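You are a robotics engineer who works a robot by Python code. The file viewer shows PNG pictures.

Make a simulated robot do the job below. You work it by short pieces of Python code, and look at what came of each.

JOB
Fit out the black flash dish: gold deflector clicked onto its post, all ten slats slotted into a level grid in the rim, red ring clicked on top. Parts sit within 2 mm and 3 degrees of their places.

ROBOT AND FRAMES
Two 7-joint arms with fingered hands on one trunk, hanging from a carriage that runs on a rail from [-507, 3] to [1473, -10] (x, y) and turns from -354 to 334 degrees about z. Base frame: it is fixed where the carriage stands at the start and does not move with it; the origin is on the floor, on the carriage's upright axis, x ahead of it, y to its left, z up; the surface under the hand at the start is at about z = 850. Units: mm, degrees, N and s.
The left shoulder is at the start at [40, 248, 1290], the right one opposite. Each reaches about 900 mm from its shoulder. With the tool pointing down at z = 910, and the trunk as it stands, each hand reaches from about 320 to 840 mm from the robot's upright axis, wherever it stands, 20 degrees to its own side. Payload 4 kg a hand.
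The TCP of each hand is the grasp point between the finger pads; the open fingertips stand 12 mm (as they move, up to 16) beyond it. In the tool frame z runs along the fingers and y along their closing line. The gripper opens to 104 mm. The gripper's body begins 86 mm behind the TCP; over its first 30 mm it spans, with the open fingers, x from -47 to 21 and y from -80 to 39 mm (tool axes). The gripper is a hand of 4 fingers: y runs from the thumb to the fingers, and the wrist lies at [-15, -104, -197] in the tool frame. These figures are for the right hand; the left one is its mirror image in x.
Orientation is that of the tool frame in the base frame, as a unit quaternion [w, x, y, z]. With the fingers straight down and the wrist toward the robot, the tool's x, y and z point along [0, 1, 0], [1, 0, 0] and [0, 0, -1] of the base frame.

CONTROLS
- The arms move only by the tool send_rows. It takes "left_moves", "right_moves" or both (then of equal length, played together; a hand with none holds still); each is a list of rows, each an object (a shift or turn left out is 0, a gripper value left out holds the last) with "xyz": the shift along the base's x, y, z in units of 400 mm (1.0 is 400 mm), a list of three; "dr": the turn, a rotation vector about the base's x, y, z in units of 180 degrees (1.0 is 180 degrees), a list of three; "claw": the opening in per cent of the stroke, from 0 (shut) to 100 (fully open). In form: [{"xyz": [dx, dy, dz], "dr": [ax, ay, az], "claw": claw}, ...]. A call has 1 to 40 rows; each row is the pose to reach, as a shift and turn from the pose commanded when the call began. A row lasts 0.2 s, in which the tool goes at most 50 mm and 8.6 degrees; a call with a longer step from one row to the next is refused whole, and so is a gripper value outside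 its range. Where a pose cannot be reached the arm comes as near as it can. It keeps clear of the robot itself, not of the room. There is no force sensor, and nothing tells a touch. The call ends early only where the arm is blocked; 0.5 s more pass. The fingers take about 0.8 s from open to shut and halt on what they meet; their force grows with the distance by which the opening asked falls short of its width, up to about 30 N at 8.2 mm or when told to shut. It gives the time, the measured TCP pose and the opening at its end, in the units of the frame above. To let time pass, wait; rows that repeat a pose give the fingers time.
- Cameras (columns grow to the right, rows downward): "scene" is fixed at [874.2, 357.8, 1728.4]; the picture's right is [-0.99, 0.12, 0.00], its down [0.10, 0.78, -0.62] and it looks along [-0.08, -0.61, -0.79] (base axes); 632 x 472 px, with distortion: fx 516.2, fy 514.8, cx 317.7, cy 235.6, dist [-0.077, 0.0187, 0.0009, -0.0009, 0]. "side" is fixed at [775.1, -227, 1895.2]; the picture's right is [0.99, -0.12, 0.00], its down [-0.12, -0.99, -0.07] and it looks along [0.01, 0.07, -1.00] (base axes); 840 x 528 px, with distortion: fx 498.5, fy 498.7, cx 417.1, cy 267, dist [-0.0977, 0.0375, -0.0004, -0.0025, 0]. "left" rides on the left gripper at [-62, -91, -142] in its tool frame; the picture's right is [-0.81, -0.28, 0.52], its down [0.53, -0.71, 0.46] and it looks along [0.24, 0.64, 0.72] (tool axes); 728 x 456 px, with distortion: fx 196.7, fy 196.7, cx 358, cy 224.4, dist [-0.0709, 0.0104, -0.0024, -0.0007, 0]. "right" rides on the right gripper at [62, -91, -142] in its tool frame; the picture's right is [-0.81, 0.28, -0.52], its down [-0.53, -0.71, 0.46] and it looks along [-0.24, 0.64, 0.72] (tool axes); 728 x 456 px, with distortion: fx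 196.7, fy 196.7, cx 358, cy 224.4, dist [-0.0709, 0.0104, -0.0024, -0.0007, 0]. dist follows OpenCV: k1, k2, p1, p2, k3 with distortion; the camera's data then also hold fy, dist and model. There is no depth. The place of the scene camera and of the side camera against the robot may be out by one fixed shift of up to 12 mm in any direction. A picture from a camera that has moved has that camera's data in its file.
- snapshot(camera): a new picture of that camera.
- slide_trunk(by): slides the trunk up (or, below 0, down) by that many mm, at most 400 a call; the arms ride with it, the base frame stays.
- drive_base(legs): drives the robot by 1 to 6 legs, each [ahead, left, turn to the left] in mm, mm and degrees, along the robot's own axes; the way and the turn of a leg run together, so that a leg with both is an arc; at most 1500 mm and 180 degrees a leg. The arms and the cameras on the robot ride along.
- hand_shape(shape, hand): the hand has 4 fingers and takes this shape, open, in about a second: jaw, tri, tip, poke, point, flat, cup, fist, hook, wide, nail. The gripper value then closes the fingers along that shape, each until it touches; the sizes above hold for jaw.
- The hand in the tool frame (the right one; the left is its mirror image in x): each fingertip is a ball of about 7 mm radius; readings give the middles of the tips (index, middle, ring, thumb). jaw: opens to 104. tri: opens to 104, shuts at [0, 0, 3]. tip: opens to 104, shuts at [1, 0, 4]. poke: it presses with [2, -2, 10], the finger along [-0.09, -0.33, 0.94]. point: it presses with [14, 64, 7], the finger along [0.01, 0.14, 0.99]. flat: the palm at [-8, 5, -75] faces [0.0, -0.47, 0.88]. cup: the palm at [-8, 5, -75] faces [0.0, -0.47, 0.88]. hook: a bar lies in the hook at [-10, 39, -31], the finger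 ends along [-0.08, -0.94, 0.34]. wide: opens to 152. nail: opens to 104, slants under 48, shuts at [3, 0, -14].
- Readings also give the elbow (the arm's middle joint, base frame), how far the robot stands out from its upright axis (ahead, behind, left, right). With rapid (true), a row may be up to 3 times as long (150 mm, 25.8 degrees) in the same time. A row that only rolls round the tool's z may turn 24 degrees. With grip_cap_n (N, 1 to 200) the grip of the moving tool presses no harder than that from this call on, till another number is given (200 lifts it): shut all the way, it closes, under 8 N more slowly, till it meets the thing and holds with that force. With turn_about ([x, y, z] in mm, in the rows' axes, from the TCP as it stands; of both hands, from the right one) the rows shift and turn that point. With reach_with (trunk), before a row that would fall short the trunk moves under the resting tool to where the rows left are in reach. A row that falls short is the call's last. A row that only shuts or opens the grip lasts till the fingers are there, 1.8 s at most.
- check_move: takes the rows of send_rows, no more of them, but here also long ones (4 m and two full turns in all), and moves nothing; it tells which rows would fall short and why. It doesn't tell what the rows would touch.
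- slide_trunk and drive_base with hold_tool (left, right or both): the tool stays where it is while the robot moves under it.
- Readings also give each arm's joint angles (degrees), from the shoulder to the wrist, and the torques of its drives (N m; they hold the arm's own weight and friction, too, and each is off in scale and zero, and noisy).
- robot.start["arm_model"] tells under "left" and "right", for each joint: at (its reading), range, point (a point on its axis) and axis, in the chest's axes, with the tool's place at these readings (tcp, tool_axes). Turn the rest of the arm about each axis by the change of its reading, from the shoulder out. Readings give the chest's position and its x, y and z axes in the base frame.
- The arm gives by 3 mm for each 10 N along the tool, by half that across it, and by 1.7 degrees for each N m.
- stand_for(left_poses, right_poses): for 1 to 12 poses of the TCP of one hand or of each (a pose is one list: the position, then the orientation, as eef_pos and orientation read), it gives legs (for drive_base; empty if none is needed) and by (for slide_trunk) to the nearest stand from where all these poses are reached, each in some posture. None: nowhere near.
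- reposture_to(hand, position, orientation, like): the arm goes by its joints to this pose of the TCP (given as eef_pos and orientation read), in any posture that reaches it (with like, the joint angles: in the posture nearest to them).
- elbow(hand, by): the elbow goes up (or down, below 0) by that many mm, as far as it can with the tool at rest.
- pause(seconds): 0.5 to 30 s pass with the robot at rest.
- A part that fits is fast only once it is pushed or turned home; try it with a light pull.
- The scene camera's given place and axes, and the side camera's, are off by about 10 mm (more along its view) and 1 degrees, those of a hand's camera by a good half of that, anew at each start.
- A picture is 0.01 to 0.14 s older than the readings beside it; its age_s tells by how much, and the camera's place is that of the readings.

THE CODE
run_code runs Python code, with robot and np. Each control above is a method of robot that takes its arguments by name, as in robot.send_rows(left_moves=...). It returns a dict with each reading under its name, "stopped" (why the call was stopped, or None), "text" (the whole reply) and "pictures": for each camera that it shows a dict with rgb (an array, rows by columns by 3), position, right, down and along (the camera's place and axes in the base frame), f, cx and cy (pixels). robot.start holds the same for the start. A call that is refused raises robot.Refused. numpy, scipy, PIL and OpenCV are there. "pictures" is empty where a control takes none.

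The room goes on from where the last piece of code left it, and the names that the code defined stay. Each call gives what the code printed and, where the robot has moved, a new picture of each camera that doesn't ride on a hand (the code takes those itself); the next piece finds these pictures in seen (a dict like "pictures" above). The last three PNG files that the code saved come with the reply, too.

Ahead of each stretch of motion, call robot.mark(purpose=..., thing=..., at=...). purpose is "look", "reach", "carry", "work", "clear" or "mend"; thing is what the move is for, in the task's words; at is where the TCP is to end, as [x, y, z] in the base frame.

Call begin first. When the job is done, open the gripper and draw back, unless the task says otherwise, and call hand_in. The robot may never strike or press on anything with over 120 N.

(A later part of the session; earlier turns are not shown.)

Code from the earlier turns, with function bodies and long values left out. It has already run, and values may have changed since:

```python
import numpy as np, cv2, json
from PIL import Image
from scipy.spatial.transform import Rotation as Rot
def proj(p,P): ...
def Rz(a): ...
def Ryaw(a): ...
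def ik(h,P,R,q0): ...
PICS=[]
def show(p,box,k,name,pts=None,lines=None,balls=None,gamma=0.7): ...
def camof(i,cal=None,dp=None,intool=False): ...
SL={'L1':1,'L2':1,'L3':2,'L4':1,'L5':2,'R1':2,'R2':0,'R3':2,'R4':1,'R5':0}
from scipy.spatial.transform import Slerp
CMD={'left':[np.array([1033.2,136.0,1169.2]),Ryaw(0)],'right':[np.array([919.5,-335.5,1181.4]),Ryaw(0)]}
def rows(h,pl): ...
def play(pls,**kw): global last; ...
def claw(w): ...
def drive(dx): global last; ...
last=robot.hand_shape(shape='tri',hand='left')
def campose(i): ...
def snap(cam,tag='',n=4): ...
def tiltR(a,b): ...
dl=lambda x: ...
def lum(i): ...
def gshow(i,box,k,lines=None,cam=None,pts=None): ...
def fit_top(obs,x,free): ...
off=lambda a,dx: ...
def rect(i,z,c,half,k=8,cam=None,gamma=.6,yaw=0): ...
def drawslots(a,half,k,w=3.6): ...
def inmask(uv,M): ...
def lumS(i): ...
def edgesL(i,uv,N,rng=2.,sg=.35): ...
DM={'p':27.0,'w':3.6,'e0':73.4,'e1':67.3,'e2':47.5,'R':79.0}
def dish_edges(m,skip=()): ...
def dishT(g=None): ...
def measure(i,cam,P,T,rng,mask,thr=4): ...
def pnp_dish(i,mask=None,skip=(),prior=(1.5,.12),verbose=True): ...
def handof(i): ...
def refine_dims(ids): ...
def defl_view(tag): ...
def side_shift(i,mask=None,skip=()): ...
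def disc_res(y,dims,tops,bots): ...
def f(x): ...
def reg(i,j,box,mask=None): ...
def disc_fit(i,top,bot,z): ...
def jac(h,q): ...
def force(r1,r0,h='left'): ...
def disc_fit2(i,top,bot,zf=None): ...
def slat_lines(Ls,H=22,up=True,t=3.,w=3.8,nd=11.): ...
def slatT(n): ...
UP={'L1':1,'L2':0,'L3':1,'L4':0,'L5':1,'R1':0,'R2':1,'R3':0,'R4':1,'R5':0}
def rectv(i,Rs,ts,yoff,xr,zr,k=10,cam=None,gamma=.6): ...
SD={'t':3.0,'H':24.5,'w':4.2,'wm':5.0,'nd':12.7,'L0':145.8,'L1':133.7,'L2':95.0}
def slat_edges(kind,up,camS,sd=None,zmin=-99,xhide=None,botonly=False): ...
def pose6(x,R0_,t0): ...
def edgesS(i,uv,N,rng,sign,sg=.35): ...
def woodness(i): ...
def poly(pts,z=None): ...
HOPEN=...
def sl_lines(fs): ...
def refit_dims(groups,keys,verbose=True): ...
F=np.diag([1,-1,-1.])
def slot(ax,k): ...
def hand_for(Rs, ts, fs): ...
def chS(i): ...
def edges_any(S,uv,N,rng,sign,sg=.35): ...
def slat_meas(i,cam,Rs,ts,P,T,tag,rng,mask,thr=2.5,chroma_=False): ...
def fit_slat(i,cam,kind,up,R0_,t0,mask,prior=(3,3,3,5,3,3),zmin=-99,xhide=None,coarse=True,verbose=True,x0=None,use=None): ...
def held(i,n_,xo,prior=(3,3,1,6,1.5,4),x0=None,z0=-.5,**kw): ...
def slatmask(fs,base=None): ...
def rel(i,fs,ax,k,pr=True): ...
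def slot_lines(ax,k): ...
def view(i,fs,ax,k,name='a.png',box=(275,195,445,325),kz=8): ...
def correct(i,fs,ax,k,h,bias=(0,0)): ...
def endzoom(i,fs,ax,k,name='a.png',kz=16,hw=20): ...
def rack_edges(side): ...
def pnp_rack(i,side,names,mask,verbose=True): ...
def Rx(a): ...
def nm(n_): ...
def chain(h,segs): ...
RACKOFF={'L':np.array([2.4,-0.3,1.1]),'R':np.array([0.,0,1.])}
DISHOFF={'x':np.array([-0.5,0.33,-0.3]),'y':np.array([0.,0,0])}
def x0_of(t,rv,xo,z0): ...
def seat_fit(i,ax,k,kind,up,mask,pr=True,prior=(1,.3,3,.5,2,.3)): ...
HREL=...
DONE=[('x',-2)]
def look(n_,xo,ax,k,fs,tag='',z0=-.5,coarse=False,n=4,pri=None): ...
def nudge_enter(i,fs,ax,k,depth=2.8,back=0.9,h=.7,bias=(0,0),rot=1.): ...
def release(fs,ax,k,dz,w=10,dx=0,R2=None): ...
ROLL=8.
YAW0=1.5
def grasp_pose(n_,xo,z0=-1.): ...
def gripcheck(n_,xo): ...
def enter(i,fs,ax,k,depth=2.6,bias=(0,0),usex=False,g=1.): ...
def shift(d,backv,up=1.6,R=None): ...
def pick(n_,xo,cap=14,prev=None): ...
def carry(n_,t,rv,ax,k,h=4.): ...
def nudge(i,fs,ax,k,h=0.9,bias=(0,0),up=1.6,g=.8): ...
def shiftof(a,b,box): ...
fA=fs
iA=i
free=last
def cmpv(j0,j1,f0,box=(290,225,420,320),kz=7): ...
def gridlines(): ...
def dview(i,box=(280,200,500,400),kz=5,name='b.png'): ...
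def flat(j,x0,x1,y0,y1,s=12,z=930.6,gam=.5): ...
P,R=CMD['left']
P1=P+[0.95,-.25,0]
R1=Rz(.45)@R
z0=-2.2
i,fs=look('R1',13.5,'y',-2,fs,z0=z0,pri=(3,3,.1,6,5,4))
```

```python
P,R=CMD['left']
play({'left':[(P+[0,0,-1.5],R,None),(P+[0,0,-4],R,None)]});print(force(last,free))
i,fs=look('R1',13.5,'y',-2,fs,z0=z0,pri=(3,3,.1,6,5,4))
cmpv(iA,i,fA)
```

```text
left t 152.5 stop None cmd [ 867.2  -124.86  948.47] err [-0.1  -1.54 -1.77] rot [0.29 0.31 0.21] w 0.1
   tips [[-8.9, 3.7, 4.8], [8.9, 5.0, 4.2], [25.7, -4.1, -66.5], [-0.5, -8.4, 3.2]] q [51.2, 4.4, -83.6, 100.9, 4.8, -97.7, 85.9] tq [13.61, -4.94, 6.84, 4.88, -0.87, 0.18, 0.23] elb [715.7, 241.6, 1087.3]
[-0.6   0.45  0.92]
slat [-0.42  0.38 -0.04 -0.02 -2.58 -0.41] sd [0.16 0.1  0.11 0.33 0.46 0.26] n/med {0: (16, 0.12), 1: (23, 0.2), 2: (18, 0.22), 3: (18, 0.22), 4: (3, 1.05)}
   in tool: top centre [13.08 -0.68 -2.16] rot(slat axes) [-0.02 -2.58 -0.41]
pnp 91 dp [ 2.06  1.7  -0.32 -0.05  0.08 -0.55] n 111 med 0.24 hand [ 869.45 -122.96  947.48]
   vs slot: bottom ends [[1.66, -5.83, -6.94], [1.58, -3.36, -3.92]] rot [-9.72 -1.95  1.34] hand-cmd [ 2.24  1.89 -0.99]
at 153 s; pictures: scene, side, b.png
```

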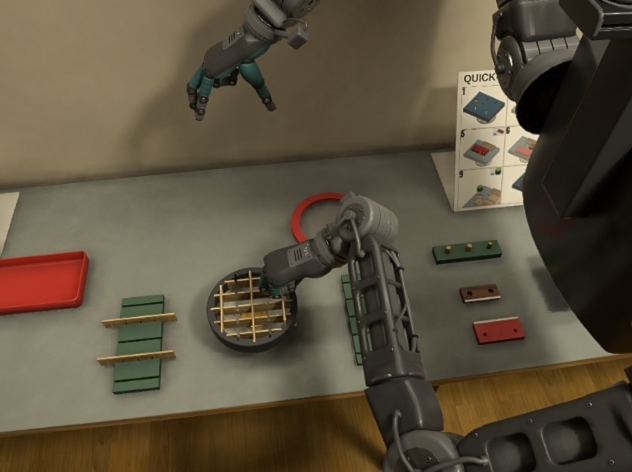

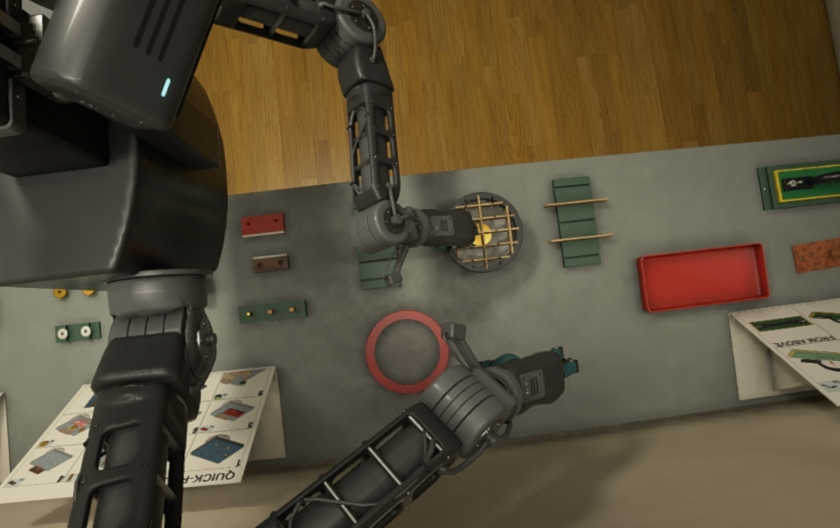

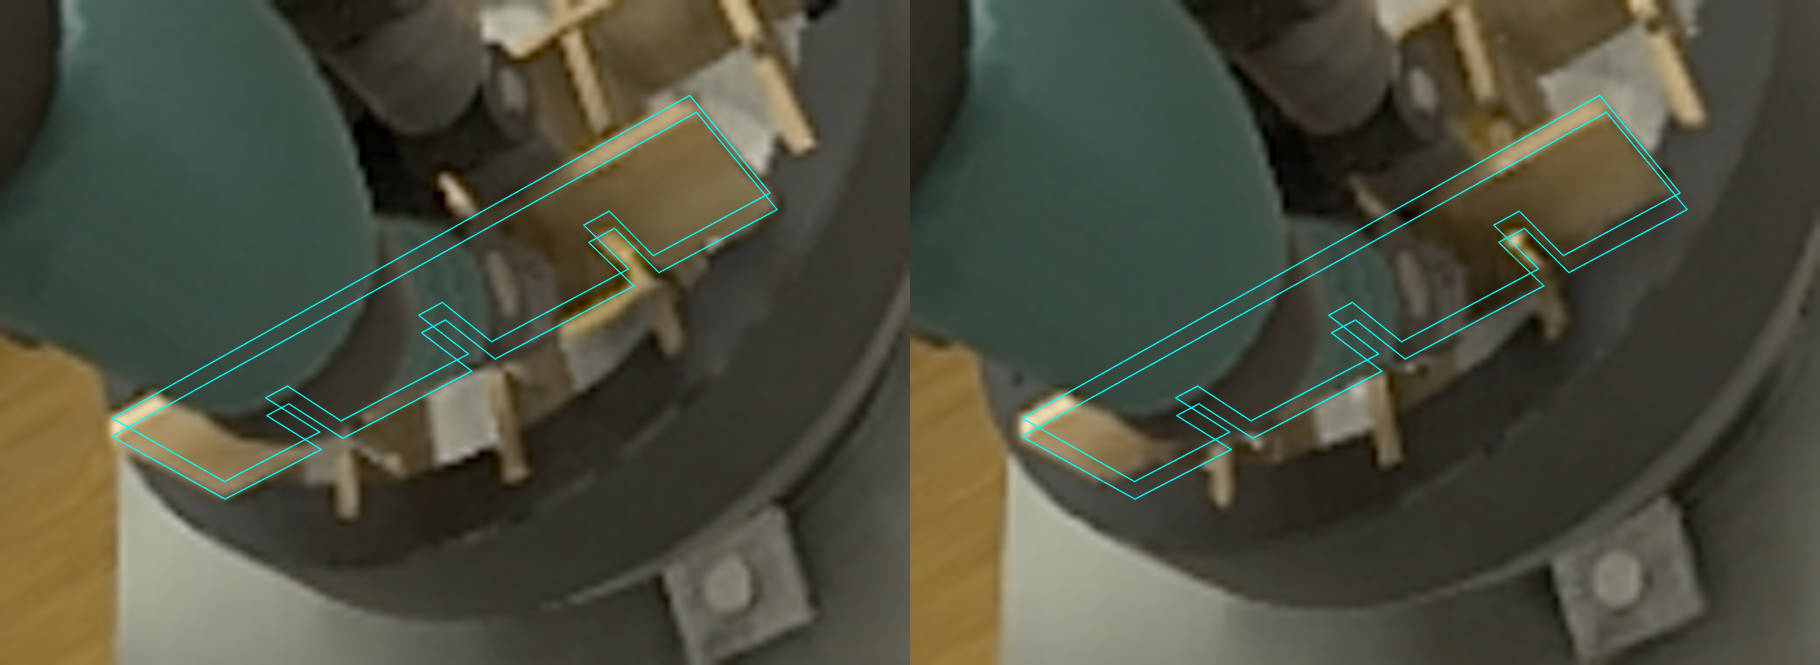

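```python
i=release(fA,'y',-2,4.5,w=9)
```

```text
left t 154.0 stop None cmd [ 867.2  -124.86  943.97] err [ 1.7   0.16 -0.67] rot [0.13 0.14 0.19] w 9.6
   tips [[-7.9, 9.0, 4.8], [8.8, 10.9, 4.4], [25.7, -4.1, -66.5], [0.1, -11.6, 2.1]] q [50.9, 4.5, -83.8, 100.6, 4.5, -97.3, 86.0] tq [12.98, -5.83, 6.1, 4.66, -0.25, 0.26, 0.15] elb [715.1, 241.6, 1086.0]
force [-2.27 -0.11 -0.74]
pnp 92 dp [ 0.48  1.63 -0.78 -0.34 -0.18 -0.11] n 107 med 0.3 hand [ 869.62 -123.08  943.79]
   seated y -2 x [-1.06 -0.09 -0.35  0.08 -0.01 -0.05] n 45
at 154 s; pictures: scene, side, a.png
```

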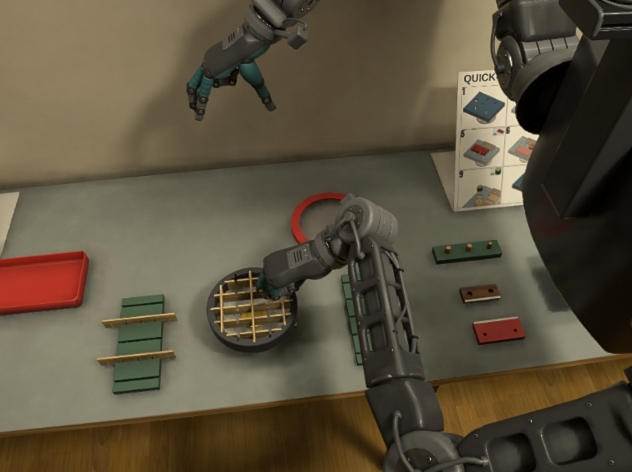

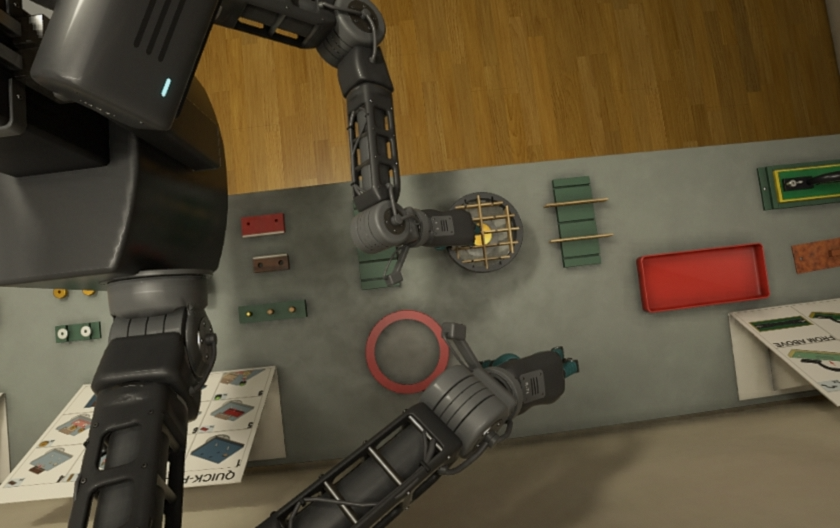

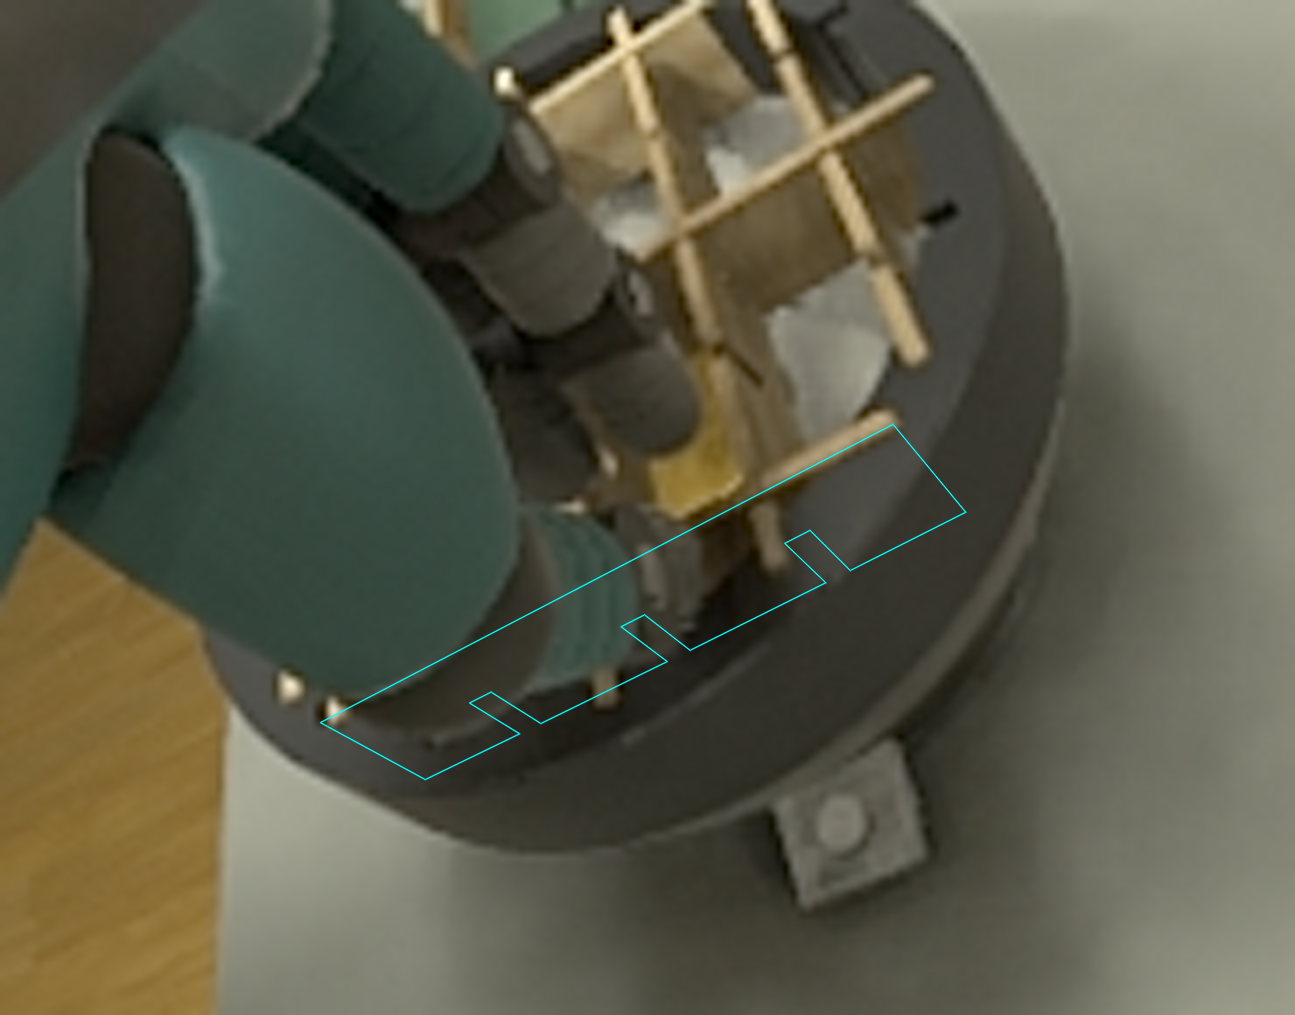

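```python
c=camof(70);u=proj(c,np.array([747,-332,856.]));print(u)
a=show(c,(u[0]-75,u[1]-50,u[0]+75,u[1]+60),8,'a.png',gamma=.6)
print(len(PICS),[(j,PICS[j].get('tag')) for j in range(len(PICS)) if 'grip' in str(PICS[j].get('tag'))], PICS[70].keys())
print({k:v for k,v in last.items() if k not in('pictures','text')})
```

```text
[316.7  208.29]
93 [(11, 'defl-grip'), (17, 're-grip'), (31, 'grip-L5'), (42, 'grip-L3'), (48, 'grip-L1'), (56, 'grip-R4'), (62, 'grip-R2'), (70, 'grip-R5'), (76, 'grip-R3'), (86, 'grip-R1')] dict_keys(['position', 'right', 'down', 'along', 'f', 'cx', 'cy', 'fy', 'dist', 'model', 'age_s', 'rgb', 'f32', 'nuse', 'cam', 'tag', 'read', 'dp', 'TP', 'CS', 'LS'])
{'stopped': None, 'clock': 154.0, 'left_eef_pos': [868.9, -124.7, 943.3], 'left_orientation': [0.065, 0.694, 0.715, 0.057], 'left_grip_width': 9.6, 'left_shape': 'tri', 'left_fingertips': [[-7.9, 9.0, 4.8], [8.8, 10.9, 4.4], [25.7, -4.1, -66.5], [0.1, -11.6, 2.1]], 'left_joint angles': [50.9, 4.5, -83.8, 100.6, 4.5, -97.3, 86.0], 'left_joint torques': [12.98, -5.83, 6.1, 4.66, -0.25, 0.26, 0.15], 'left_elbow': [715.1, 241.6, 1086.0], 'right_eef_pos': [912.8, -336.0, 1181.3], 'right_orientation': [0.0, 0.708, 0.706, 0.0], 'right_grip_width': 101.9, 'right_shape': 'tri', 'right_fingertips': [[8.3, 57.9, 3.1], [-8.6, 59.5, 4.2], [-25.4, -7.3, -55.6], [0.0, -60.3, 1.8]], 'right_joint angles': [-5.4, 135.8, 2.3, 123.3, 98.8, -33.2, 48.0], 'right_joint torques': [10.56, 11.52, 6.31, -4.72, -0.28, 0.7, 0.03], 'right_elbow': [506.5, -476.6, 1520.0], "left joints allow a turn about the tool's z of": [250.0, -40.0], 'trunk travel left (down, up)': [-491.0, 272.0], 'robot x, y, heading': [420.9, -1.0, -0.3], 'stands out': [572.0, 94.0, 315.0, 555.0], 'chest position': [417.7, -2.5, 1289.1], 'chest axes':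 [[1.0, -0.003, 0.0003], [0.003, 1.0, 0.0], [-0.0003, 0.0, 1.0]]}
at 154 s; pictures: a.png
```

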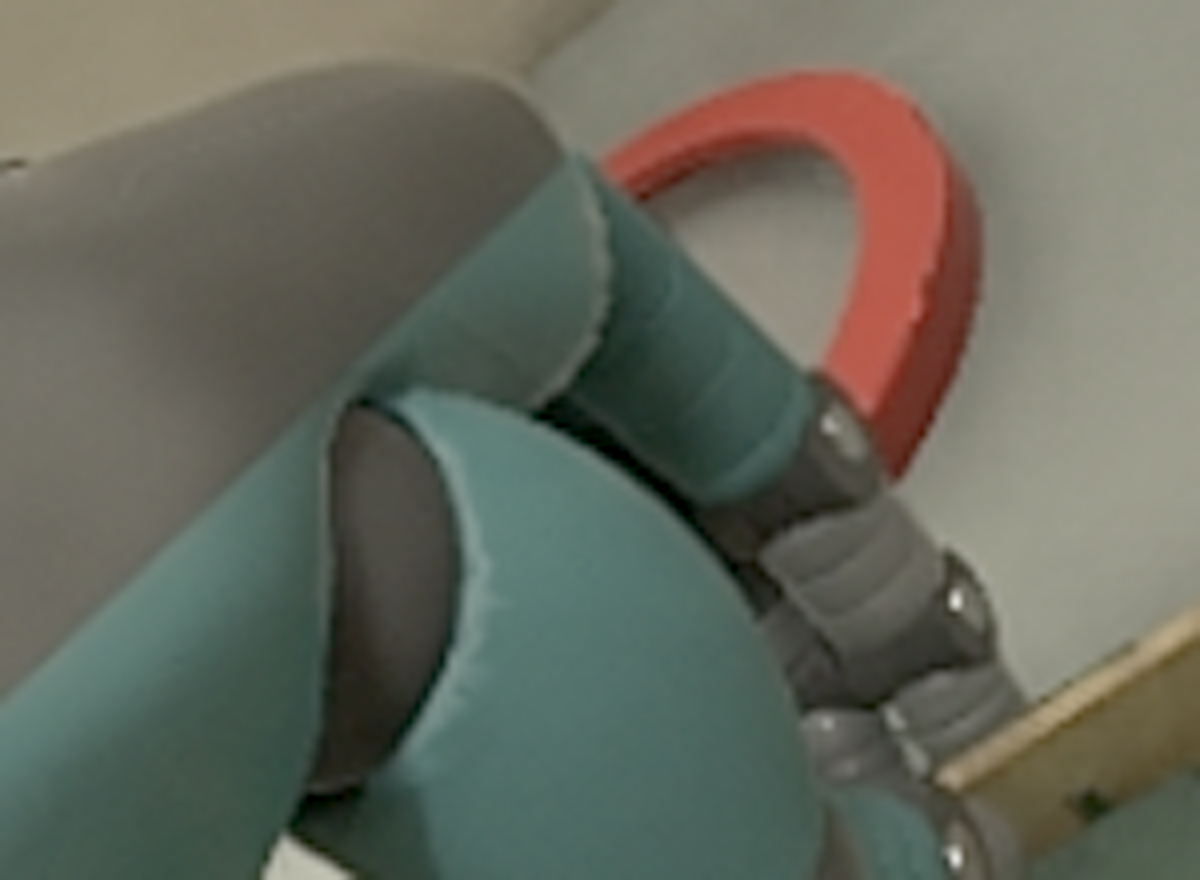

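```python
poses={'L2':grasp_pose('L2',13.5),'L4':grasp_pose('L4',13.5)}
fs0=dict(R=F@Rz(YAW0)@Rx(ROLL),t=np.array([13.5,0.4,-1.5]))
for k in(-1,1):
    Rs,ts=slot('y',k);poses['y%d'%k]=hand_for(Rs,ts+[0,0,SD['H']+4],fs0)
poses['ring']=(np.array([747,-256,861.]),Ryaw(-90));poses['ringset']=(np.array([921.6,-34.5,940.]),Ryaw(-90));poses['far']=(np.array([921.6,-187,945.]),Ryaw(-90))
for cx in(520,560,600,640):
    print('chest',cx)
    for n_,(P,R) in poses.items():
        q0=[52,4,-80,95,8,-90,78] if n_[0]=='y' else [66,18,-83,83,94,-50,-40] if n_!='ring' else [56,10,-97,100,45,-45,10]
        q,e,m=ik('left',P-[cx,-3,1289],R,np.array(q0,float));print('  ',n_,q.round(0),round(e,1),round(m))
```

```text
chest 520
   L2 [ 58.   4. -63.  43.  94. -62. -72.] 0.0 27
   L4 [ 64. -13. -64.  21.  97. -59. -78.] 0.0 10
   y-1 [ 11.  -7. -62. 111. -32. -97.  51.] 0.0 16
   y1 [ 70.   5. -98. 105.  24. -95. 100.] 0.0 20
   ring [ 37.  -3. -87.  95.  36. -61.   2.] 0.0 20
   ringset [ 53.  32. -74. 109.  72. -60. -22.] 0.0 35
   far [ 60.   8. -81.  90.  68. -58. -13.] 0.0 31
chest 560
   L2 [ 53.  11. -64.  60.  90. -59. -63.] 0.0 34
   L4 [ 58.   0. -69.  48.  92. -55. -62.] 0.0 23
   y-1 [  1.  -8. -64. 115. -41. -95.  47.] 0.0 15
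   y1 [  73.    3. -103.  110.   27.  -98.  107.] 0.0 17
   ring [ 31.  -3. -87.  99.  29. -65.   4.] 0.0 20
   ringset [ 51.  34. -75. 116.  68. -60. -16.] 0.0 28
   far [ 59.   9. -83.  98.  63. -59.  -6.] 0.0 32
chest 600
   L2 [ 50.  17. -65.  73.  86. -58. -55.] 0.0 40
   L4 [ 54.   6. -70.  63.  86. -53. -53.] 0.0 29
   y-1 [ -8.  -9. -66. 118. -50. -93.  45.] 0.0 14
   y1 [  5.  -8. -63. 114. -38. -96.  48.] 0.0 15
   ring [ 24.  -3. -88. 102.  22. -68.   4.] 0.0 20
   ringset [ 48.  36. -76. 123.  62. -61. -11.] 0.0 21
   far [ 57.   9. -84. 104.  58. -60.   1.] 0.0 32
chest 640
   L2 [ 46.  21. -66.  83.  81. -56. -49.] 0.0 44
   L4 [ 51.  10. -71.  74.  80. -52. -45.] 0.0 33
   y-1 [-16.  -9. -70. 120. -57. -91.  45.] 0.0 14
   y1 [ -5.  -9. -65. 117. -47. -94.  45.] 0.0 14
   ring [ 16.  -4. -88. 104.  15. -71.   3.] 0.0 19
   ringset [ 46.  37. -77. 129.  56. -62.  -5.] 0.0 15
   far [ 55.   9. -86. 109.  52. -62.   7.] 0.0 32
at 154 s; pictures: none, as the robot has not moved
```

```python
def p7(P,R):
    q=Rot.from_matrix(R).as_quat();return [float(v) for v in P]+[float(q[3]),float(q[0]),float(q[1]),float(q[2])]
print(robot.stand_for(left_poses=[p7(*v) for v in poses.values()])['text'])
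for sh in(120,150,180):
    print(sh,robot.stand_for(left_poses=[p7(v[0]-[sh,0,0],v[1]) for v in poses.values()])['text'])
# path checks as if from the new stand
sh=np.array([150,0,0])
for a,b in(('L2','y1'),('L4','y-1'),('ring','ringset')):
    Pa,Ra=poses[a];Pb,Rb=poses[b]
    r_=robot.check_move(left_moves=rows('left',[(Pa-sh+[0,0,80],Ra,None),(Pa-sh,Ra,None),(Pa-sh+[0,0,80],Ra,None),(Pb-sh+[0,0,10],Rb,None),(Pb-sh-[0,0,10],Rb,None)]));print(a,b,r_['text'][:400])
```

```text
legs: [[150.0, -0.5, 0.0], [0.0, 0.0, -15.0]]
by: -100.0
120 legs: [[78.5, -0.2, 0.0], [0.0, 0.0, -15.0]]
by: 0.0
150 legs: [[0.0, 0.0, -15.0]]
by: -100.0
180 legs: [[0.0, 0.0, -15.0]]
by: 0.0
L2 y1 every row is in reach
left fingertips at the last pose, as now bent (base frame): [[809.0, -134.0, 942.0], [811.0, -117.0, 944.0], [787.0, -99.0, 1011.0], [788.0, -125.0, 943.0]]
L4 y-1 every row is in reach
left fingertips at the last pose, as now bent (base frame): [[755.0, -133.0, 942.0], [757.0, -116.0, 944.0], [733.0, -99.0, 1011.0], [734.0, -124.0, 943.0]]
ring ringset every row is in reach
left fingertips at the last pose, as now bent (base frame): [[765.0, -44.0, 924.0], [782.0, -46.0, 925.0], [799.0, -31.0, 995.0], [773.0, -23.0, 927.0]]
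at 154 s; pictures: scene, side
```

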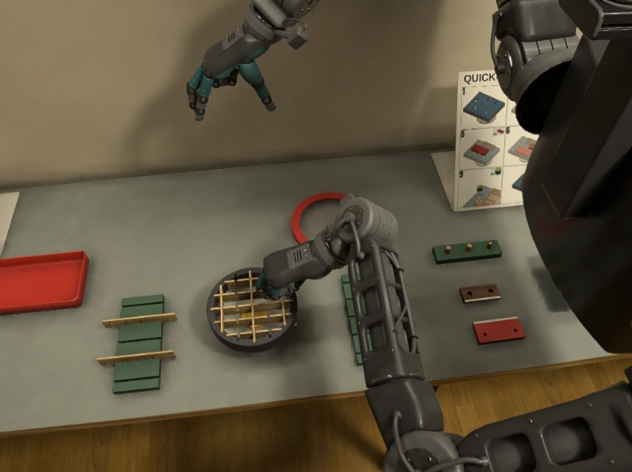

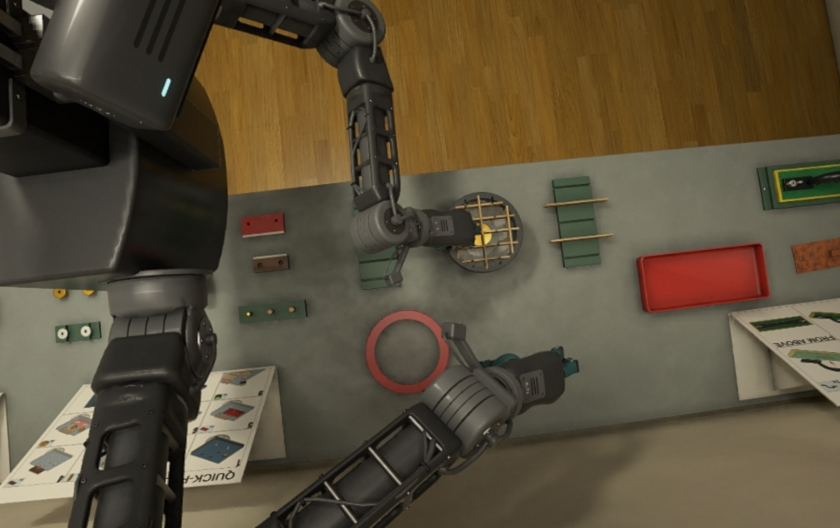

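```python
Pg,Rg=grasp_pose('L2',13.5)
robot.mark(purpose='reach',thing=nm('L2'),at=[float(v) for v in Pg])
P,R=CMD['left']
play({'left':[(P+[0,0,8],R,claw(13)),(P+[0,0,20],R,claw(17)),(P+[0,0,26],R,claw(17))]})
drive(150)
i=snap('left','afterdrive',n=3);pnp_dish(i,mask=HOPEN,skip=DONE);print(handof(i)[0]-CMD['left'][0],handof(i)[0]-campose(i)[0])
dview(i,(280,200,560,456),5)
```

```text
left t 155.1 stop None cmd [ 867.2  -124.86  969.97] err [ 0.4   1.16 -0.67] rot [0.06 0.22 0.03] w 17.2
   tips [[-8.9, 15.0, 3.9], [9.2, 15.8, 3.2], [25.0, -7.3, -56.6], [0.1, -17.6, 3.6]] q [52.7, 4.3, -82.3, 102.6, 6.4, -99.8, 85.0] tq [13.82, -5.99, 7.01, 4.18, -0.87, 0.22, 0.17] elb [720.4, 238.7, 1094.6]
shift [149.93  -1.27   0.  ] [570.9, -3.2, -0.1] [567.7, -4.3, 1290.1] [[1.0, -0.0029, 0.0001], [0.0029, 1.0, 0.0002], [-0.0001, -0.0002, 1.0]]
left t 156.8 stop None cmd [1017.14 -126.12  969.97] err [ 0.86  0.92 -1.47] rot [0.05 0.22 0.19] w 16.5
   tips [[-8.9, 15.0, 3.9], [9.2, 15.8, 3.2], [25.0, -7.3, -56.6], [0.1, -17.6, 3.6]] q [52.6, 4.3, -82.3, 102.6, 6.3, -99.8, 85.0] tq [14.49, -5.17, 7.04, 4.43, -0.78, 0.26, 0.19] elb [872.2, 236.7, 1093.7]
right t 156.8 stop None cmd [1063.1  -337.97 1181.4 ] err [-0.5  -0.23 -0.5 ] rot [ 0.    0.   -0.16] w 101.9
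   tips [[8.3, 57.9, 3.1], [-8.6, 59.5, 4.2], [-25.4, -7.3, -55.6], [0.0, -60.3, 1.8]] q [-5.5, 135.8, 2.3, 123.3, 98.6, -33.1, 48.1] tq [10.81, 12.07, 6.25, -4.6, -0.32, 0.77, 0.07] elb [658.8, -476.2, 1519.7]
pnp 93 dp [ 0.02  1.93  0.56 -0.    0.04 -0.01] n 125 med 0.09 hand [1017.6  -123.65  969.36]
[ 0.46  2.48 -0.61] [0.02 1.93 0.56]
at 157 s; pictures: scene, side, b.png
```

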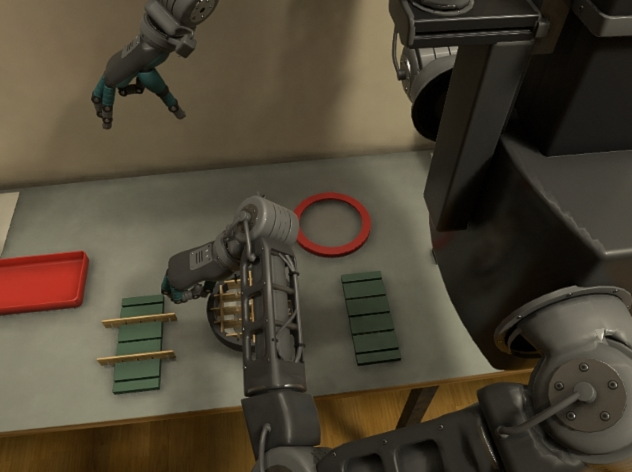

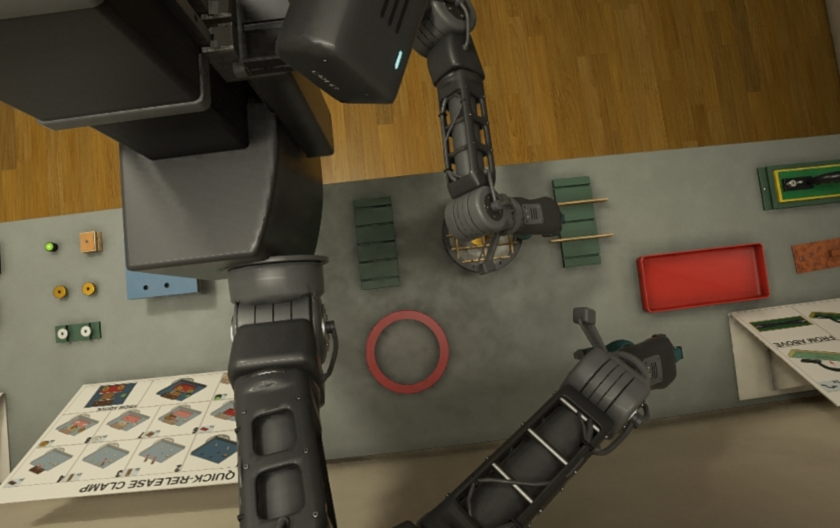

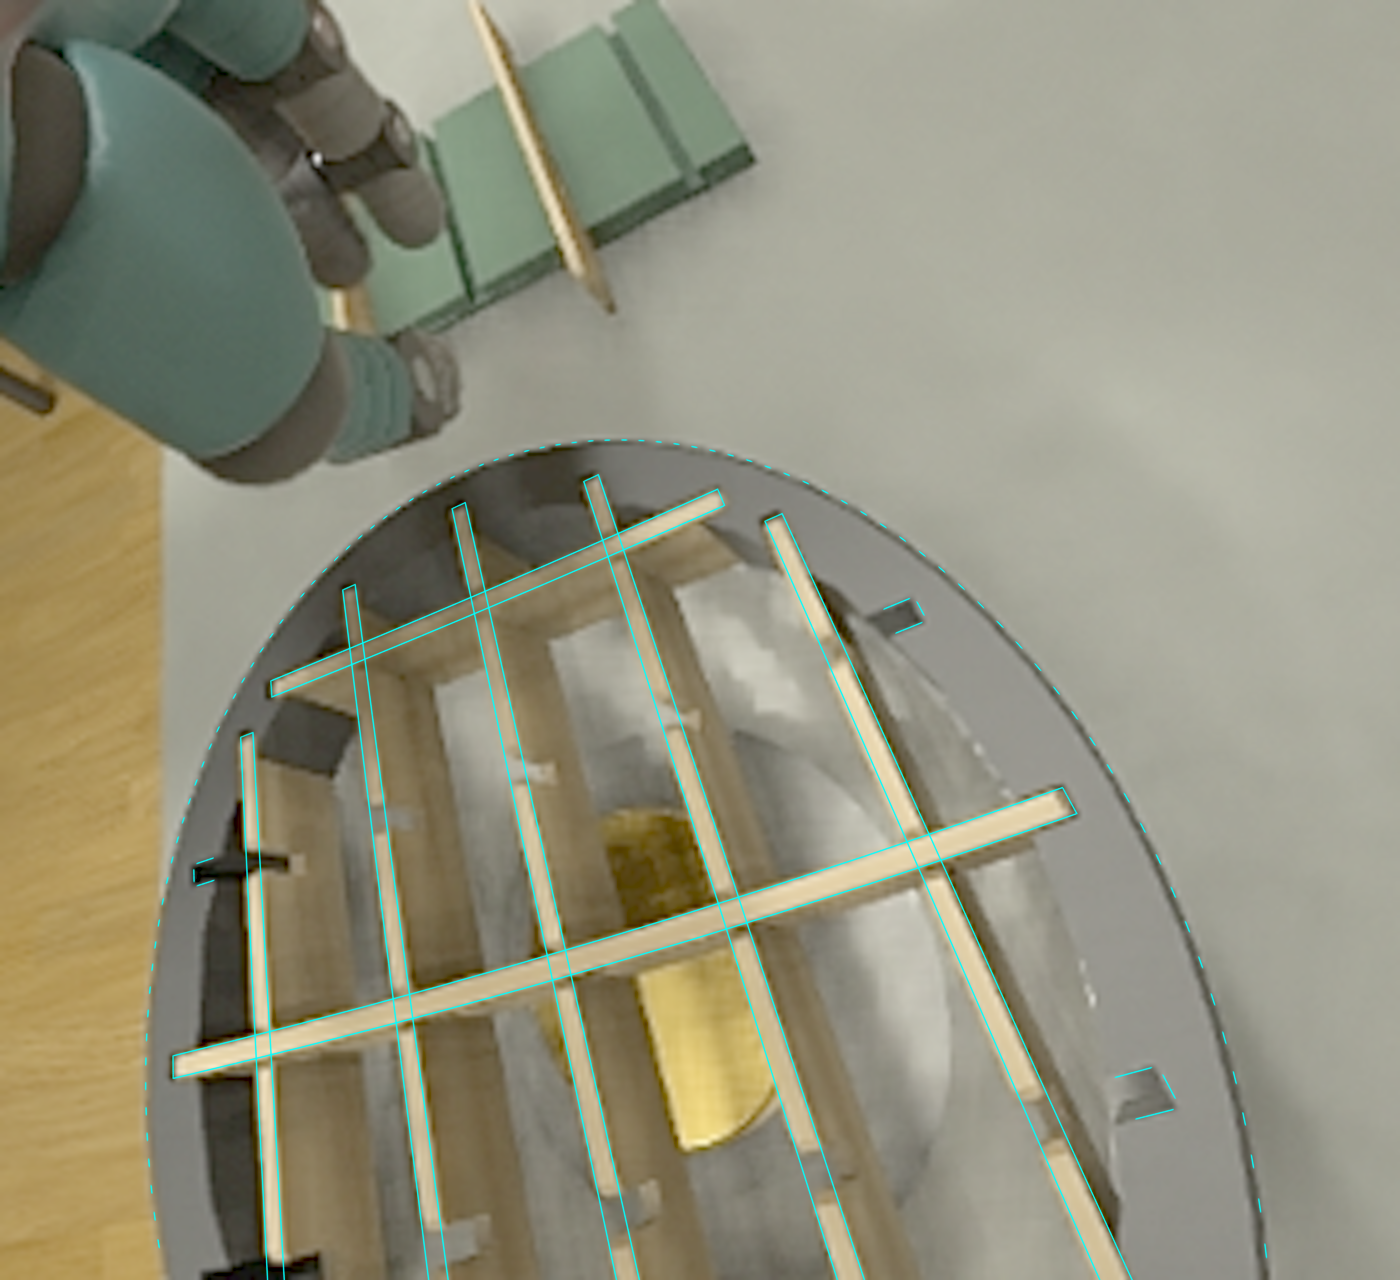

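```python
RACKOFF['L']=np.array([2.2,-0.3,1.0])
n_='L4';Pg,Rg=grasp_pose(n_,13.5);P0,R0_=CMD['left']
robot.mark(purpose='reach',thing=nm(n_),at=[float(v) for v in Pg])
u=(Pg-P0)*[1,1,0];d=np.linalg.norm(u);u/=d
Rm=lambda f_:Slerp([0,1],Rot.from_matrix([R0_,Rg]))(f_).as_matrix()
wps=[(np.r_[P0[:2]+u[:2]*45,958],Rm(.45),claw(17)),(Pg-u*6+[0,0,40],Rg,claw(17)),(Pg+[0,0,16],Rg,claw(17))]
pl=chain('left',[(wps,dict(step=36,blend=.7)),[(Pg+[0,0,9],Rg,claw(15))]])
play({'left':pl})
i=snap('left','pre-L4',n=3);Ph,Rh=campose(i)
PICS[i]['dp']=np.zeros(6)
zs={}
for k in('L4','L2'):
    f_=fit_slat(i,camof(i),SL[k],UP[k],*slatT(k),HREL,prior=(3,3,3,1.5,.3,.5),zmin=-17,xhide=47,coarse=True,verbose=True);zs[k]=f_
print('read-cmd',Ph-CMD['left'][0])
show(camof(i),(270,185,470,380),6,'a.png',lines=sl_lines(zs['L4'])+sl_lines(zs['L2']))
```

```text
left t 160.8 stop None cmd [1124.22 -140.07  888.91] err [ 0.18  0.57 -1.11] rot [ 0.08 -0.39  0.03] w 16.5
   tips [[-8.4, 13.9, 2.5], [8.8, 14.3, 3.3], [25.0, -7.3, -56.6], [-0.5, -16.1, 3.1]] q [62.3, 3.9, -79.8, 53.6, 100.8, -50.1, -59.4] tq [19.15, -3.03, 6.49, 3.63, 0.47, 0.56, 0.22] elb [902.2, 237.7, 1142.3]
slat [ 0.12 -0.42  1.81  1.12  0.27 -0.17] sd [0.11 0.37 0.44 0.38 0.3  0.26] n/med {0: (48, 0.09), 1: (48, 0.07), 2: (12, 0.09), 3: (18, 0.12), 4: (6, 0.12)}
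slat [-0.2  -0.89  0.83  0.2  -0.1   0.16] sd [0.08 0.1  0.35 0.18 0.26 0.08] n/med {0: (87, 0.08), 1: (87, 0.07), 2: (11, 0.07), 3: (18, 0.14), 4: (6, 0.14)}
read-cmd [-0.06  0.42 -0.22]
at 161 s; pictures: scene, side, a.png
```

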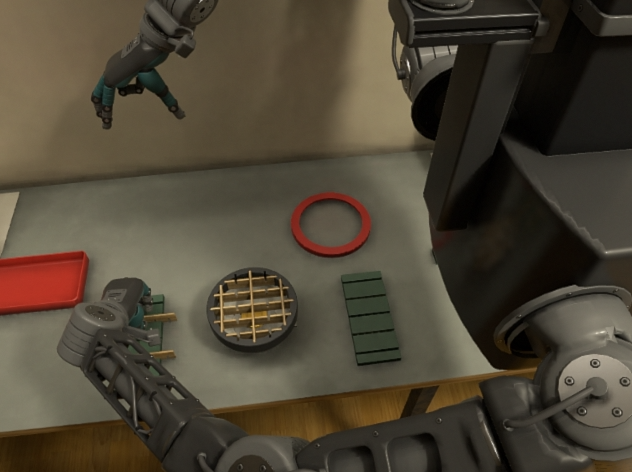

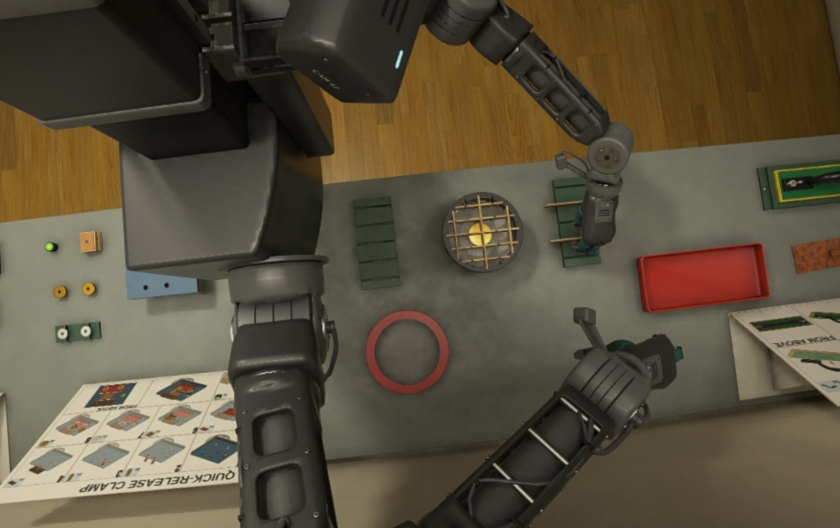

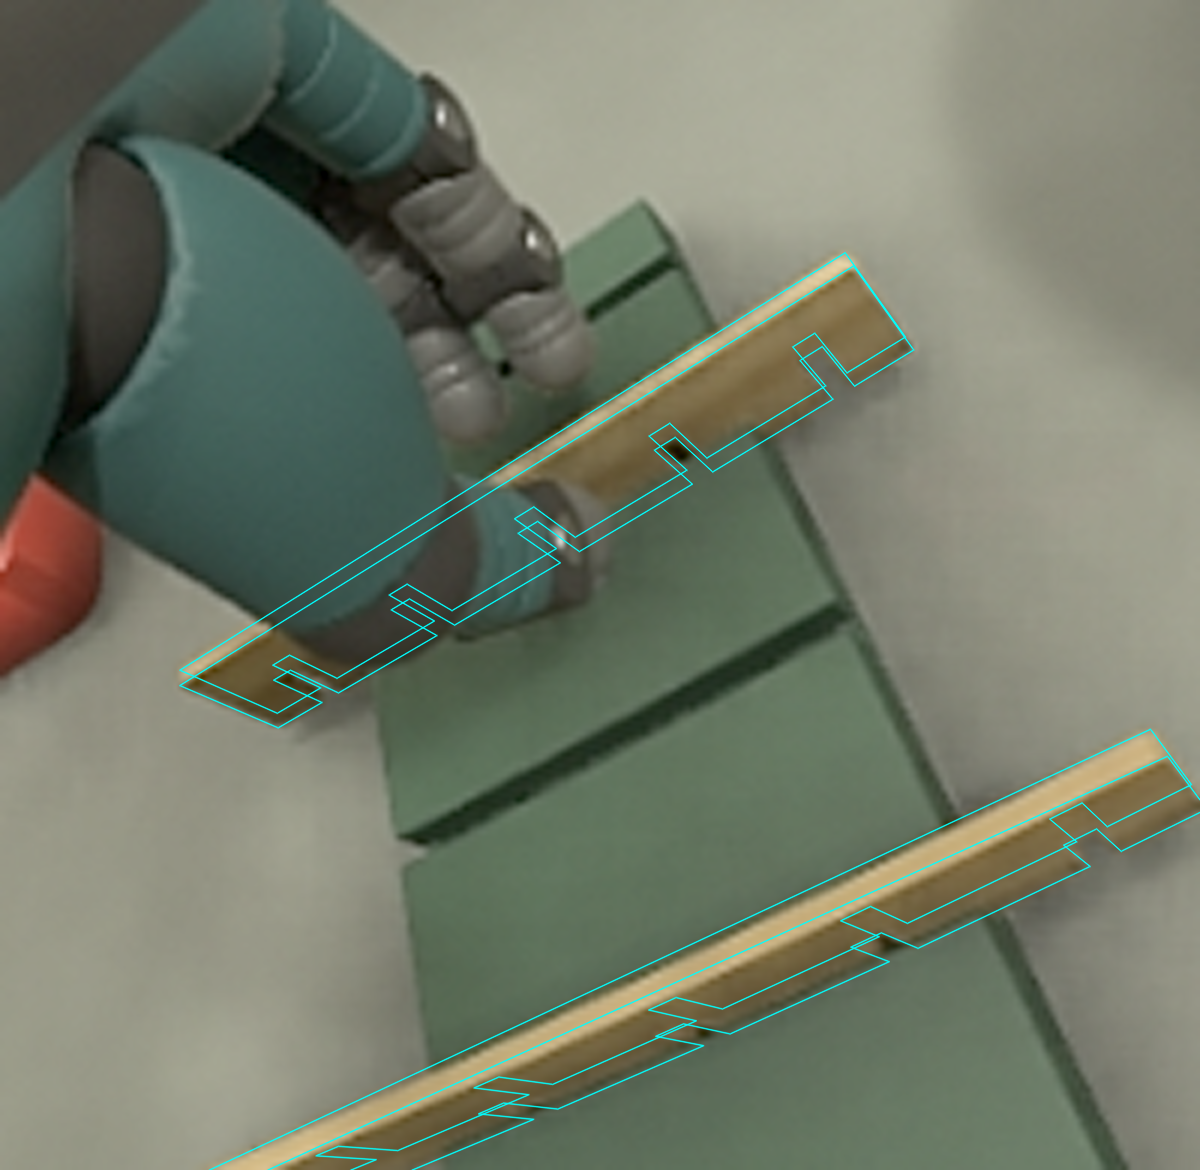

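```python
RACKOFF['L']=np.array([0.3,-1.2,1.1]);Pg,Rg=grasp_pose('L4',13.5)
play({'left':[(Pg+[0,0,4],Rg,claw(15)),(Pg,Rg,claw(15)),(Pg,Rg,0)]},grip_cap_n=14)
i,fw,t,rv=gripcheck('L4',13.5)
```

```text
left t 162.9 stop None cmd [1122.32 -140.97  880.01] err [ 1.38 -0.23 -0.81] rot [ 0.2  -0.27  0.02] w 1.2
   tips [[-8.3, 6.2, 3.2], [9.2, 4.7, 4.1], [25.2, -6.6, -58.4], [0.3, -7.5, 1.8]] q [61.5, 3.4, -79.8, 52.7, 100.5, -49.7, -60.1] tq [19.03, -3.29, 6.51, 3.7, 0.57, 0.49, 0.2] elb [897.9, 233.4, 1143.3]
neighbours [('L2', array([-0.32,  0.73, -0.13]), 210)]
slat [ 0.3   1.17 -0.4  -2.58  0.25  1.02] sd [0.1  0.38 0.42 0.35 0.3  0.25] n/med {0: (41, 0.1), 1: (50, 0.07), 2: (12, 0.1), 3: (18, 0.14), 4: (6, 0.06)}
in tool [13.77 -0.77 -0.7 ] [5.32 0.48 2.49]
at 163 s; pictures: scene, side, a.png
```

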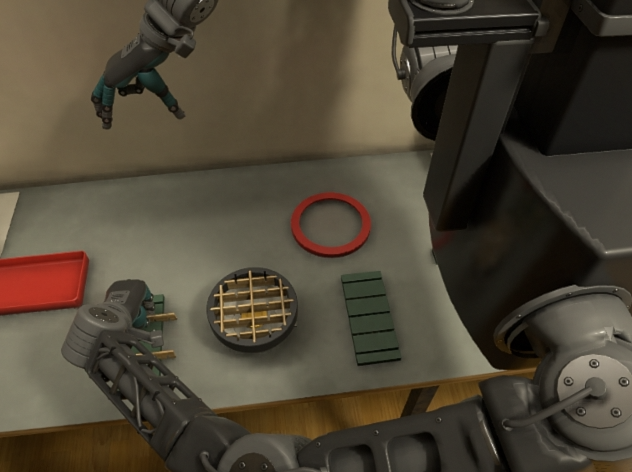

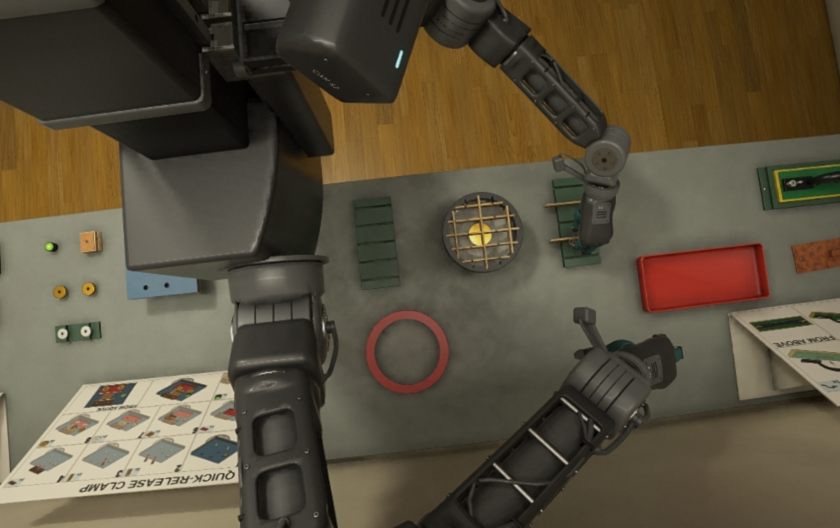

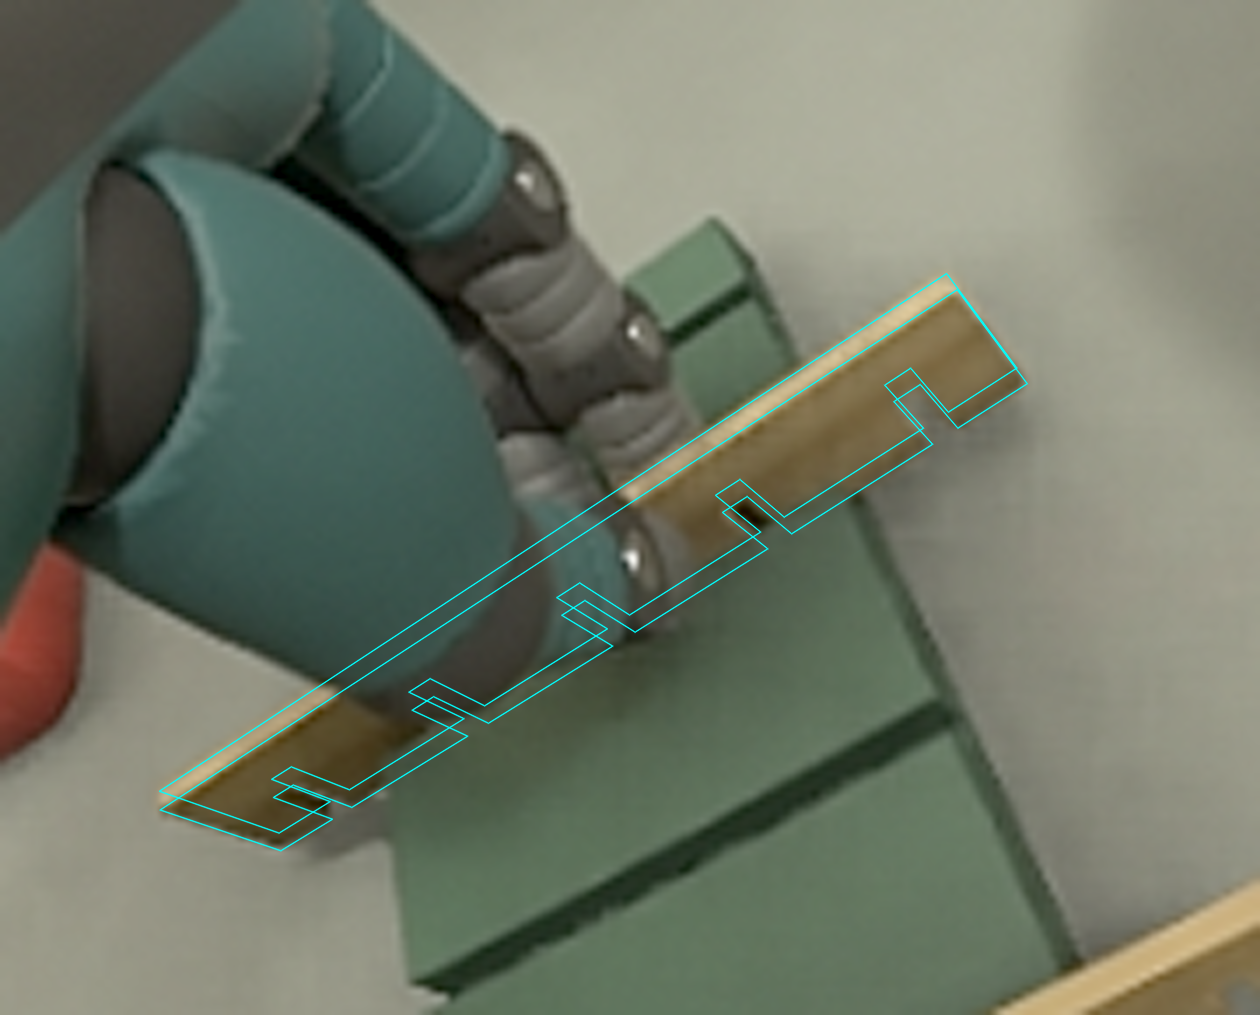

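```python
DISHOFF['y']=np.array([0.9,1.8,-.6]);z0=-.8;CUR=nm('L4');t=np.array([13.6,-.45,-.8]);rv=np.array([6.8,0,1.9])
carry('L4',t,rv,'y',1,h=3.5)
i,fs=look('L4',13.5,'y',1,dict(x=x0_of(t,rv,13.5,z0)),z0=z0,coarse=True);fA=fs;iA=i
view(i,fs,'y',1)
```

```text
left t 167.2 stop None cmd [ 947.69 -126.56  958.45] err [0.61 0.56 0.65] rot [0.43 0.15 0.17] w 0.6
   tips [[-9.3, 5.7, 3.3], [9.2, 4.2, 3.5], [25.7, -4.2, -66.1], [0.7, -7.3, 3.4]] q [58.8, 4.6, -92.3, 110.4, 15.3, -103.5, 94.7] tq [12.96, -4.78, 7.3, 3.6, -0.78, 0.19, 0.17] elb [885.4, 240.9, 1117.1]
slat [ 0.19  1.78 -0.01  5.34  1.47  5.65] sd [0.12 0.08 0.1  0.21 0.2  0.15] n/med {0: (44, 0.14), 1: (47, 0.08), 2: (46, 0.15), 3: (18, 0.15), 4: (6, 0.31)}
   in tool: top centre [13.69 -2.08 -0.79] rot(slat axes) [5.34 1.47 5.65]
pnp 96 dp [-0.3  -0.14  0.03  0.76 -0.35  0.08] n 123 med 0.21 hand [ 948.15 -125.6   958.01]
   vs slot: bottom ends [[-0.93, -3.16, 4.81], [-1.27, 6.02, 2.49]] rot [-1.62  0.94  3.95] hand-cmd [ 0.45  0.96 -0.44]
at 167 s; pictures: scene, side, a.png
```

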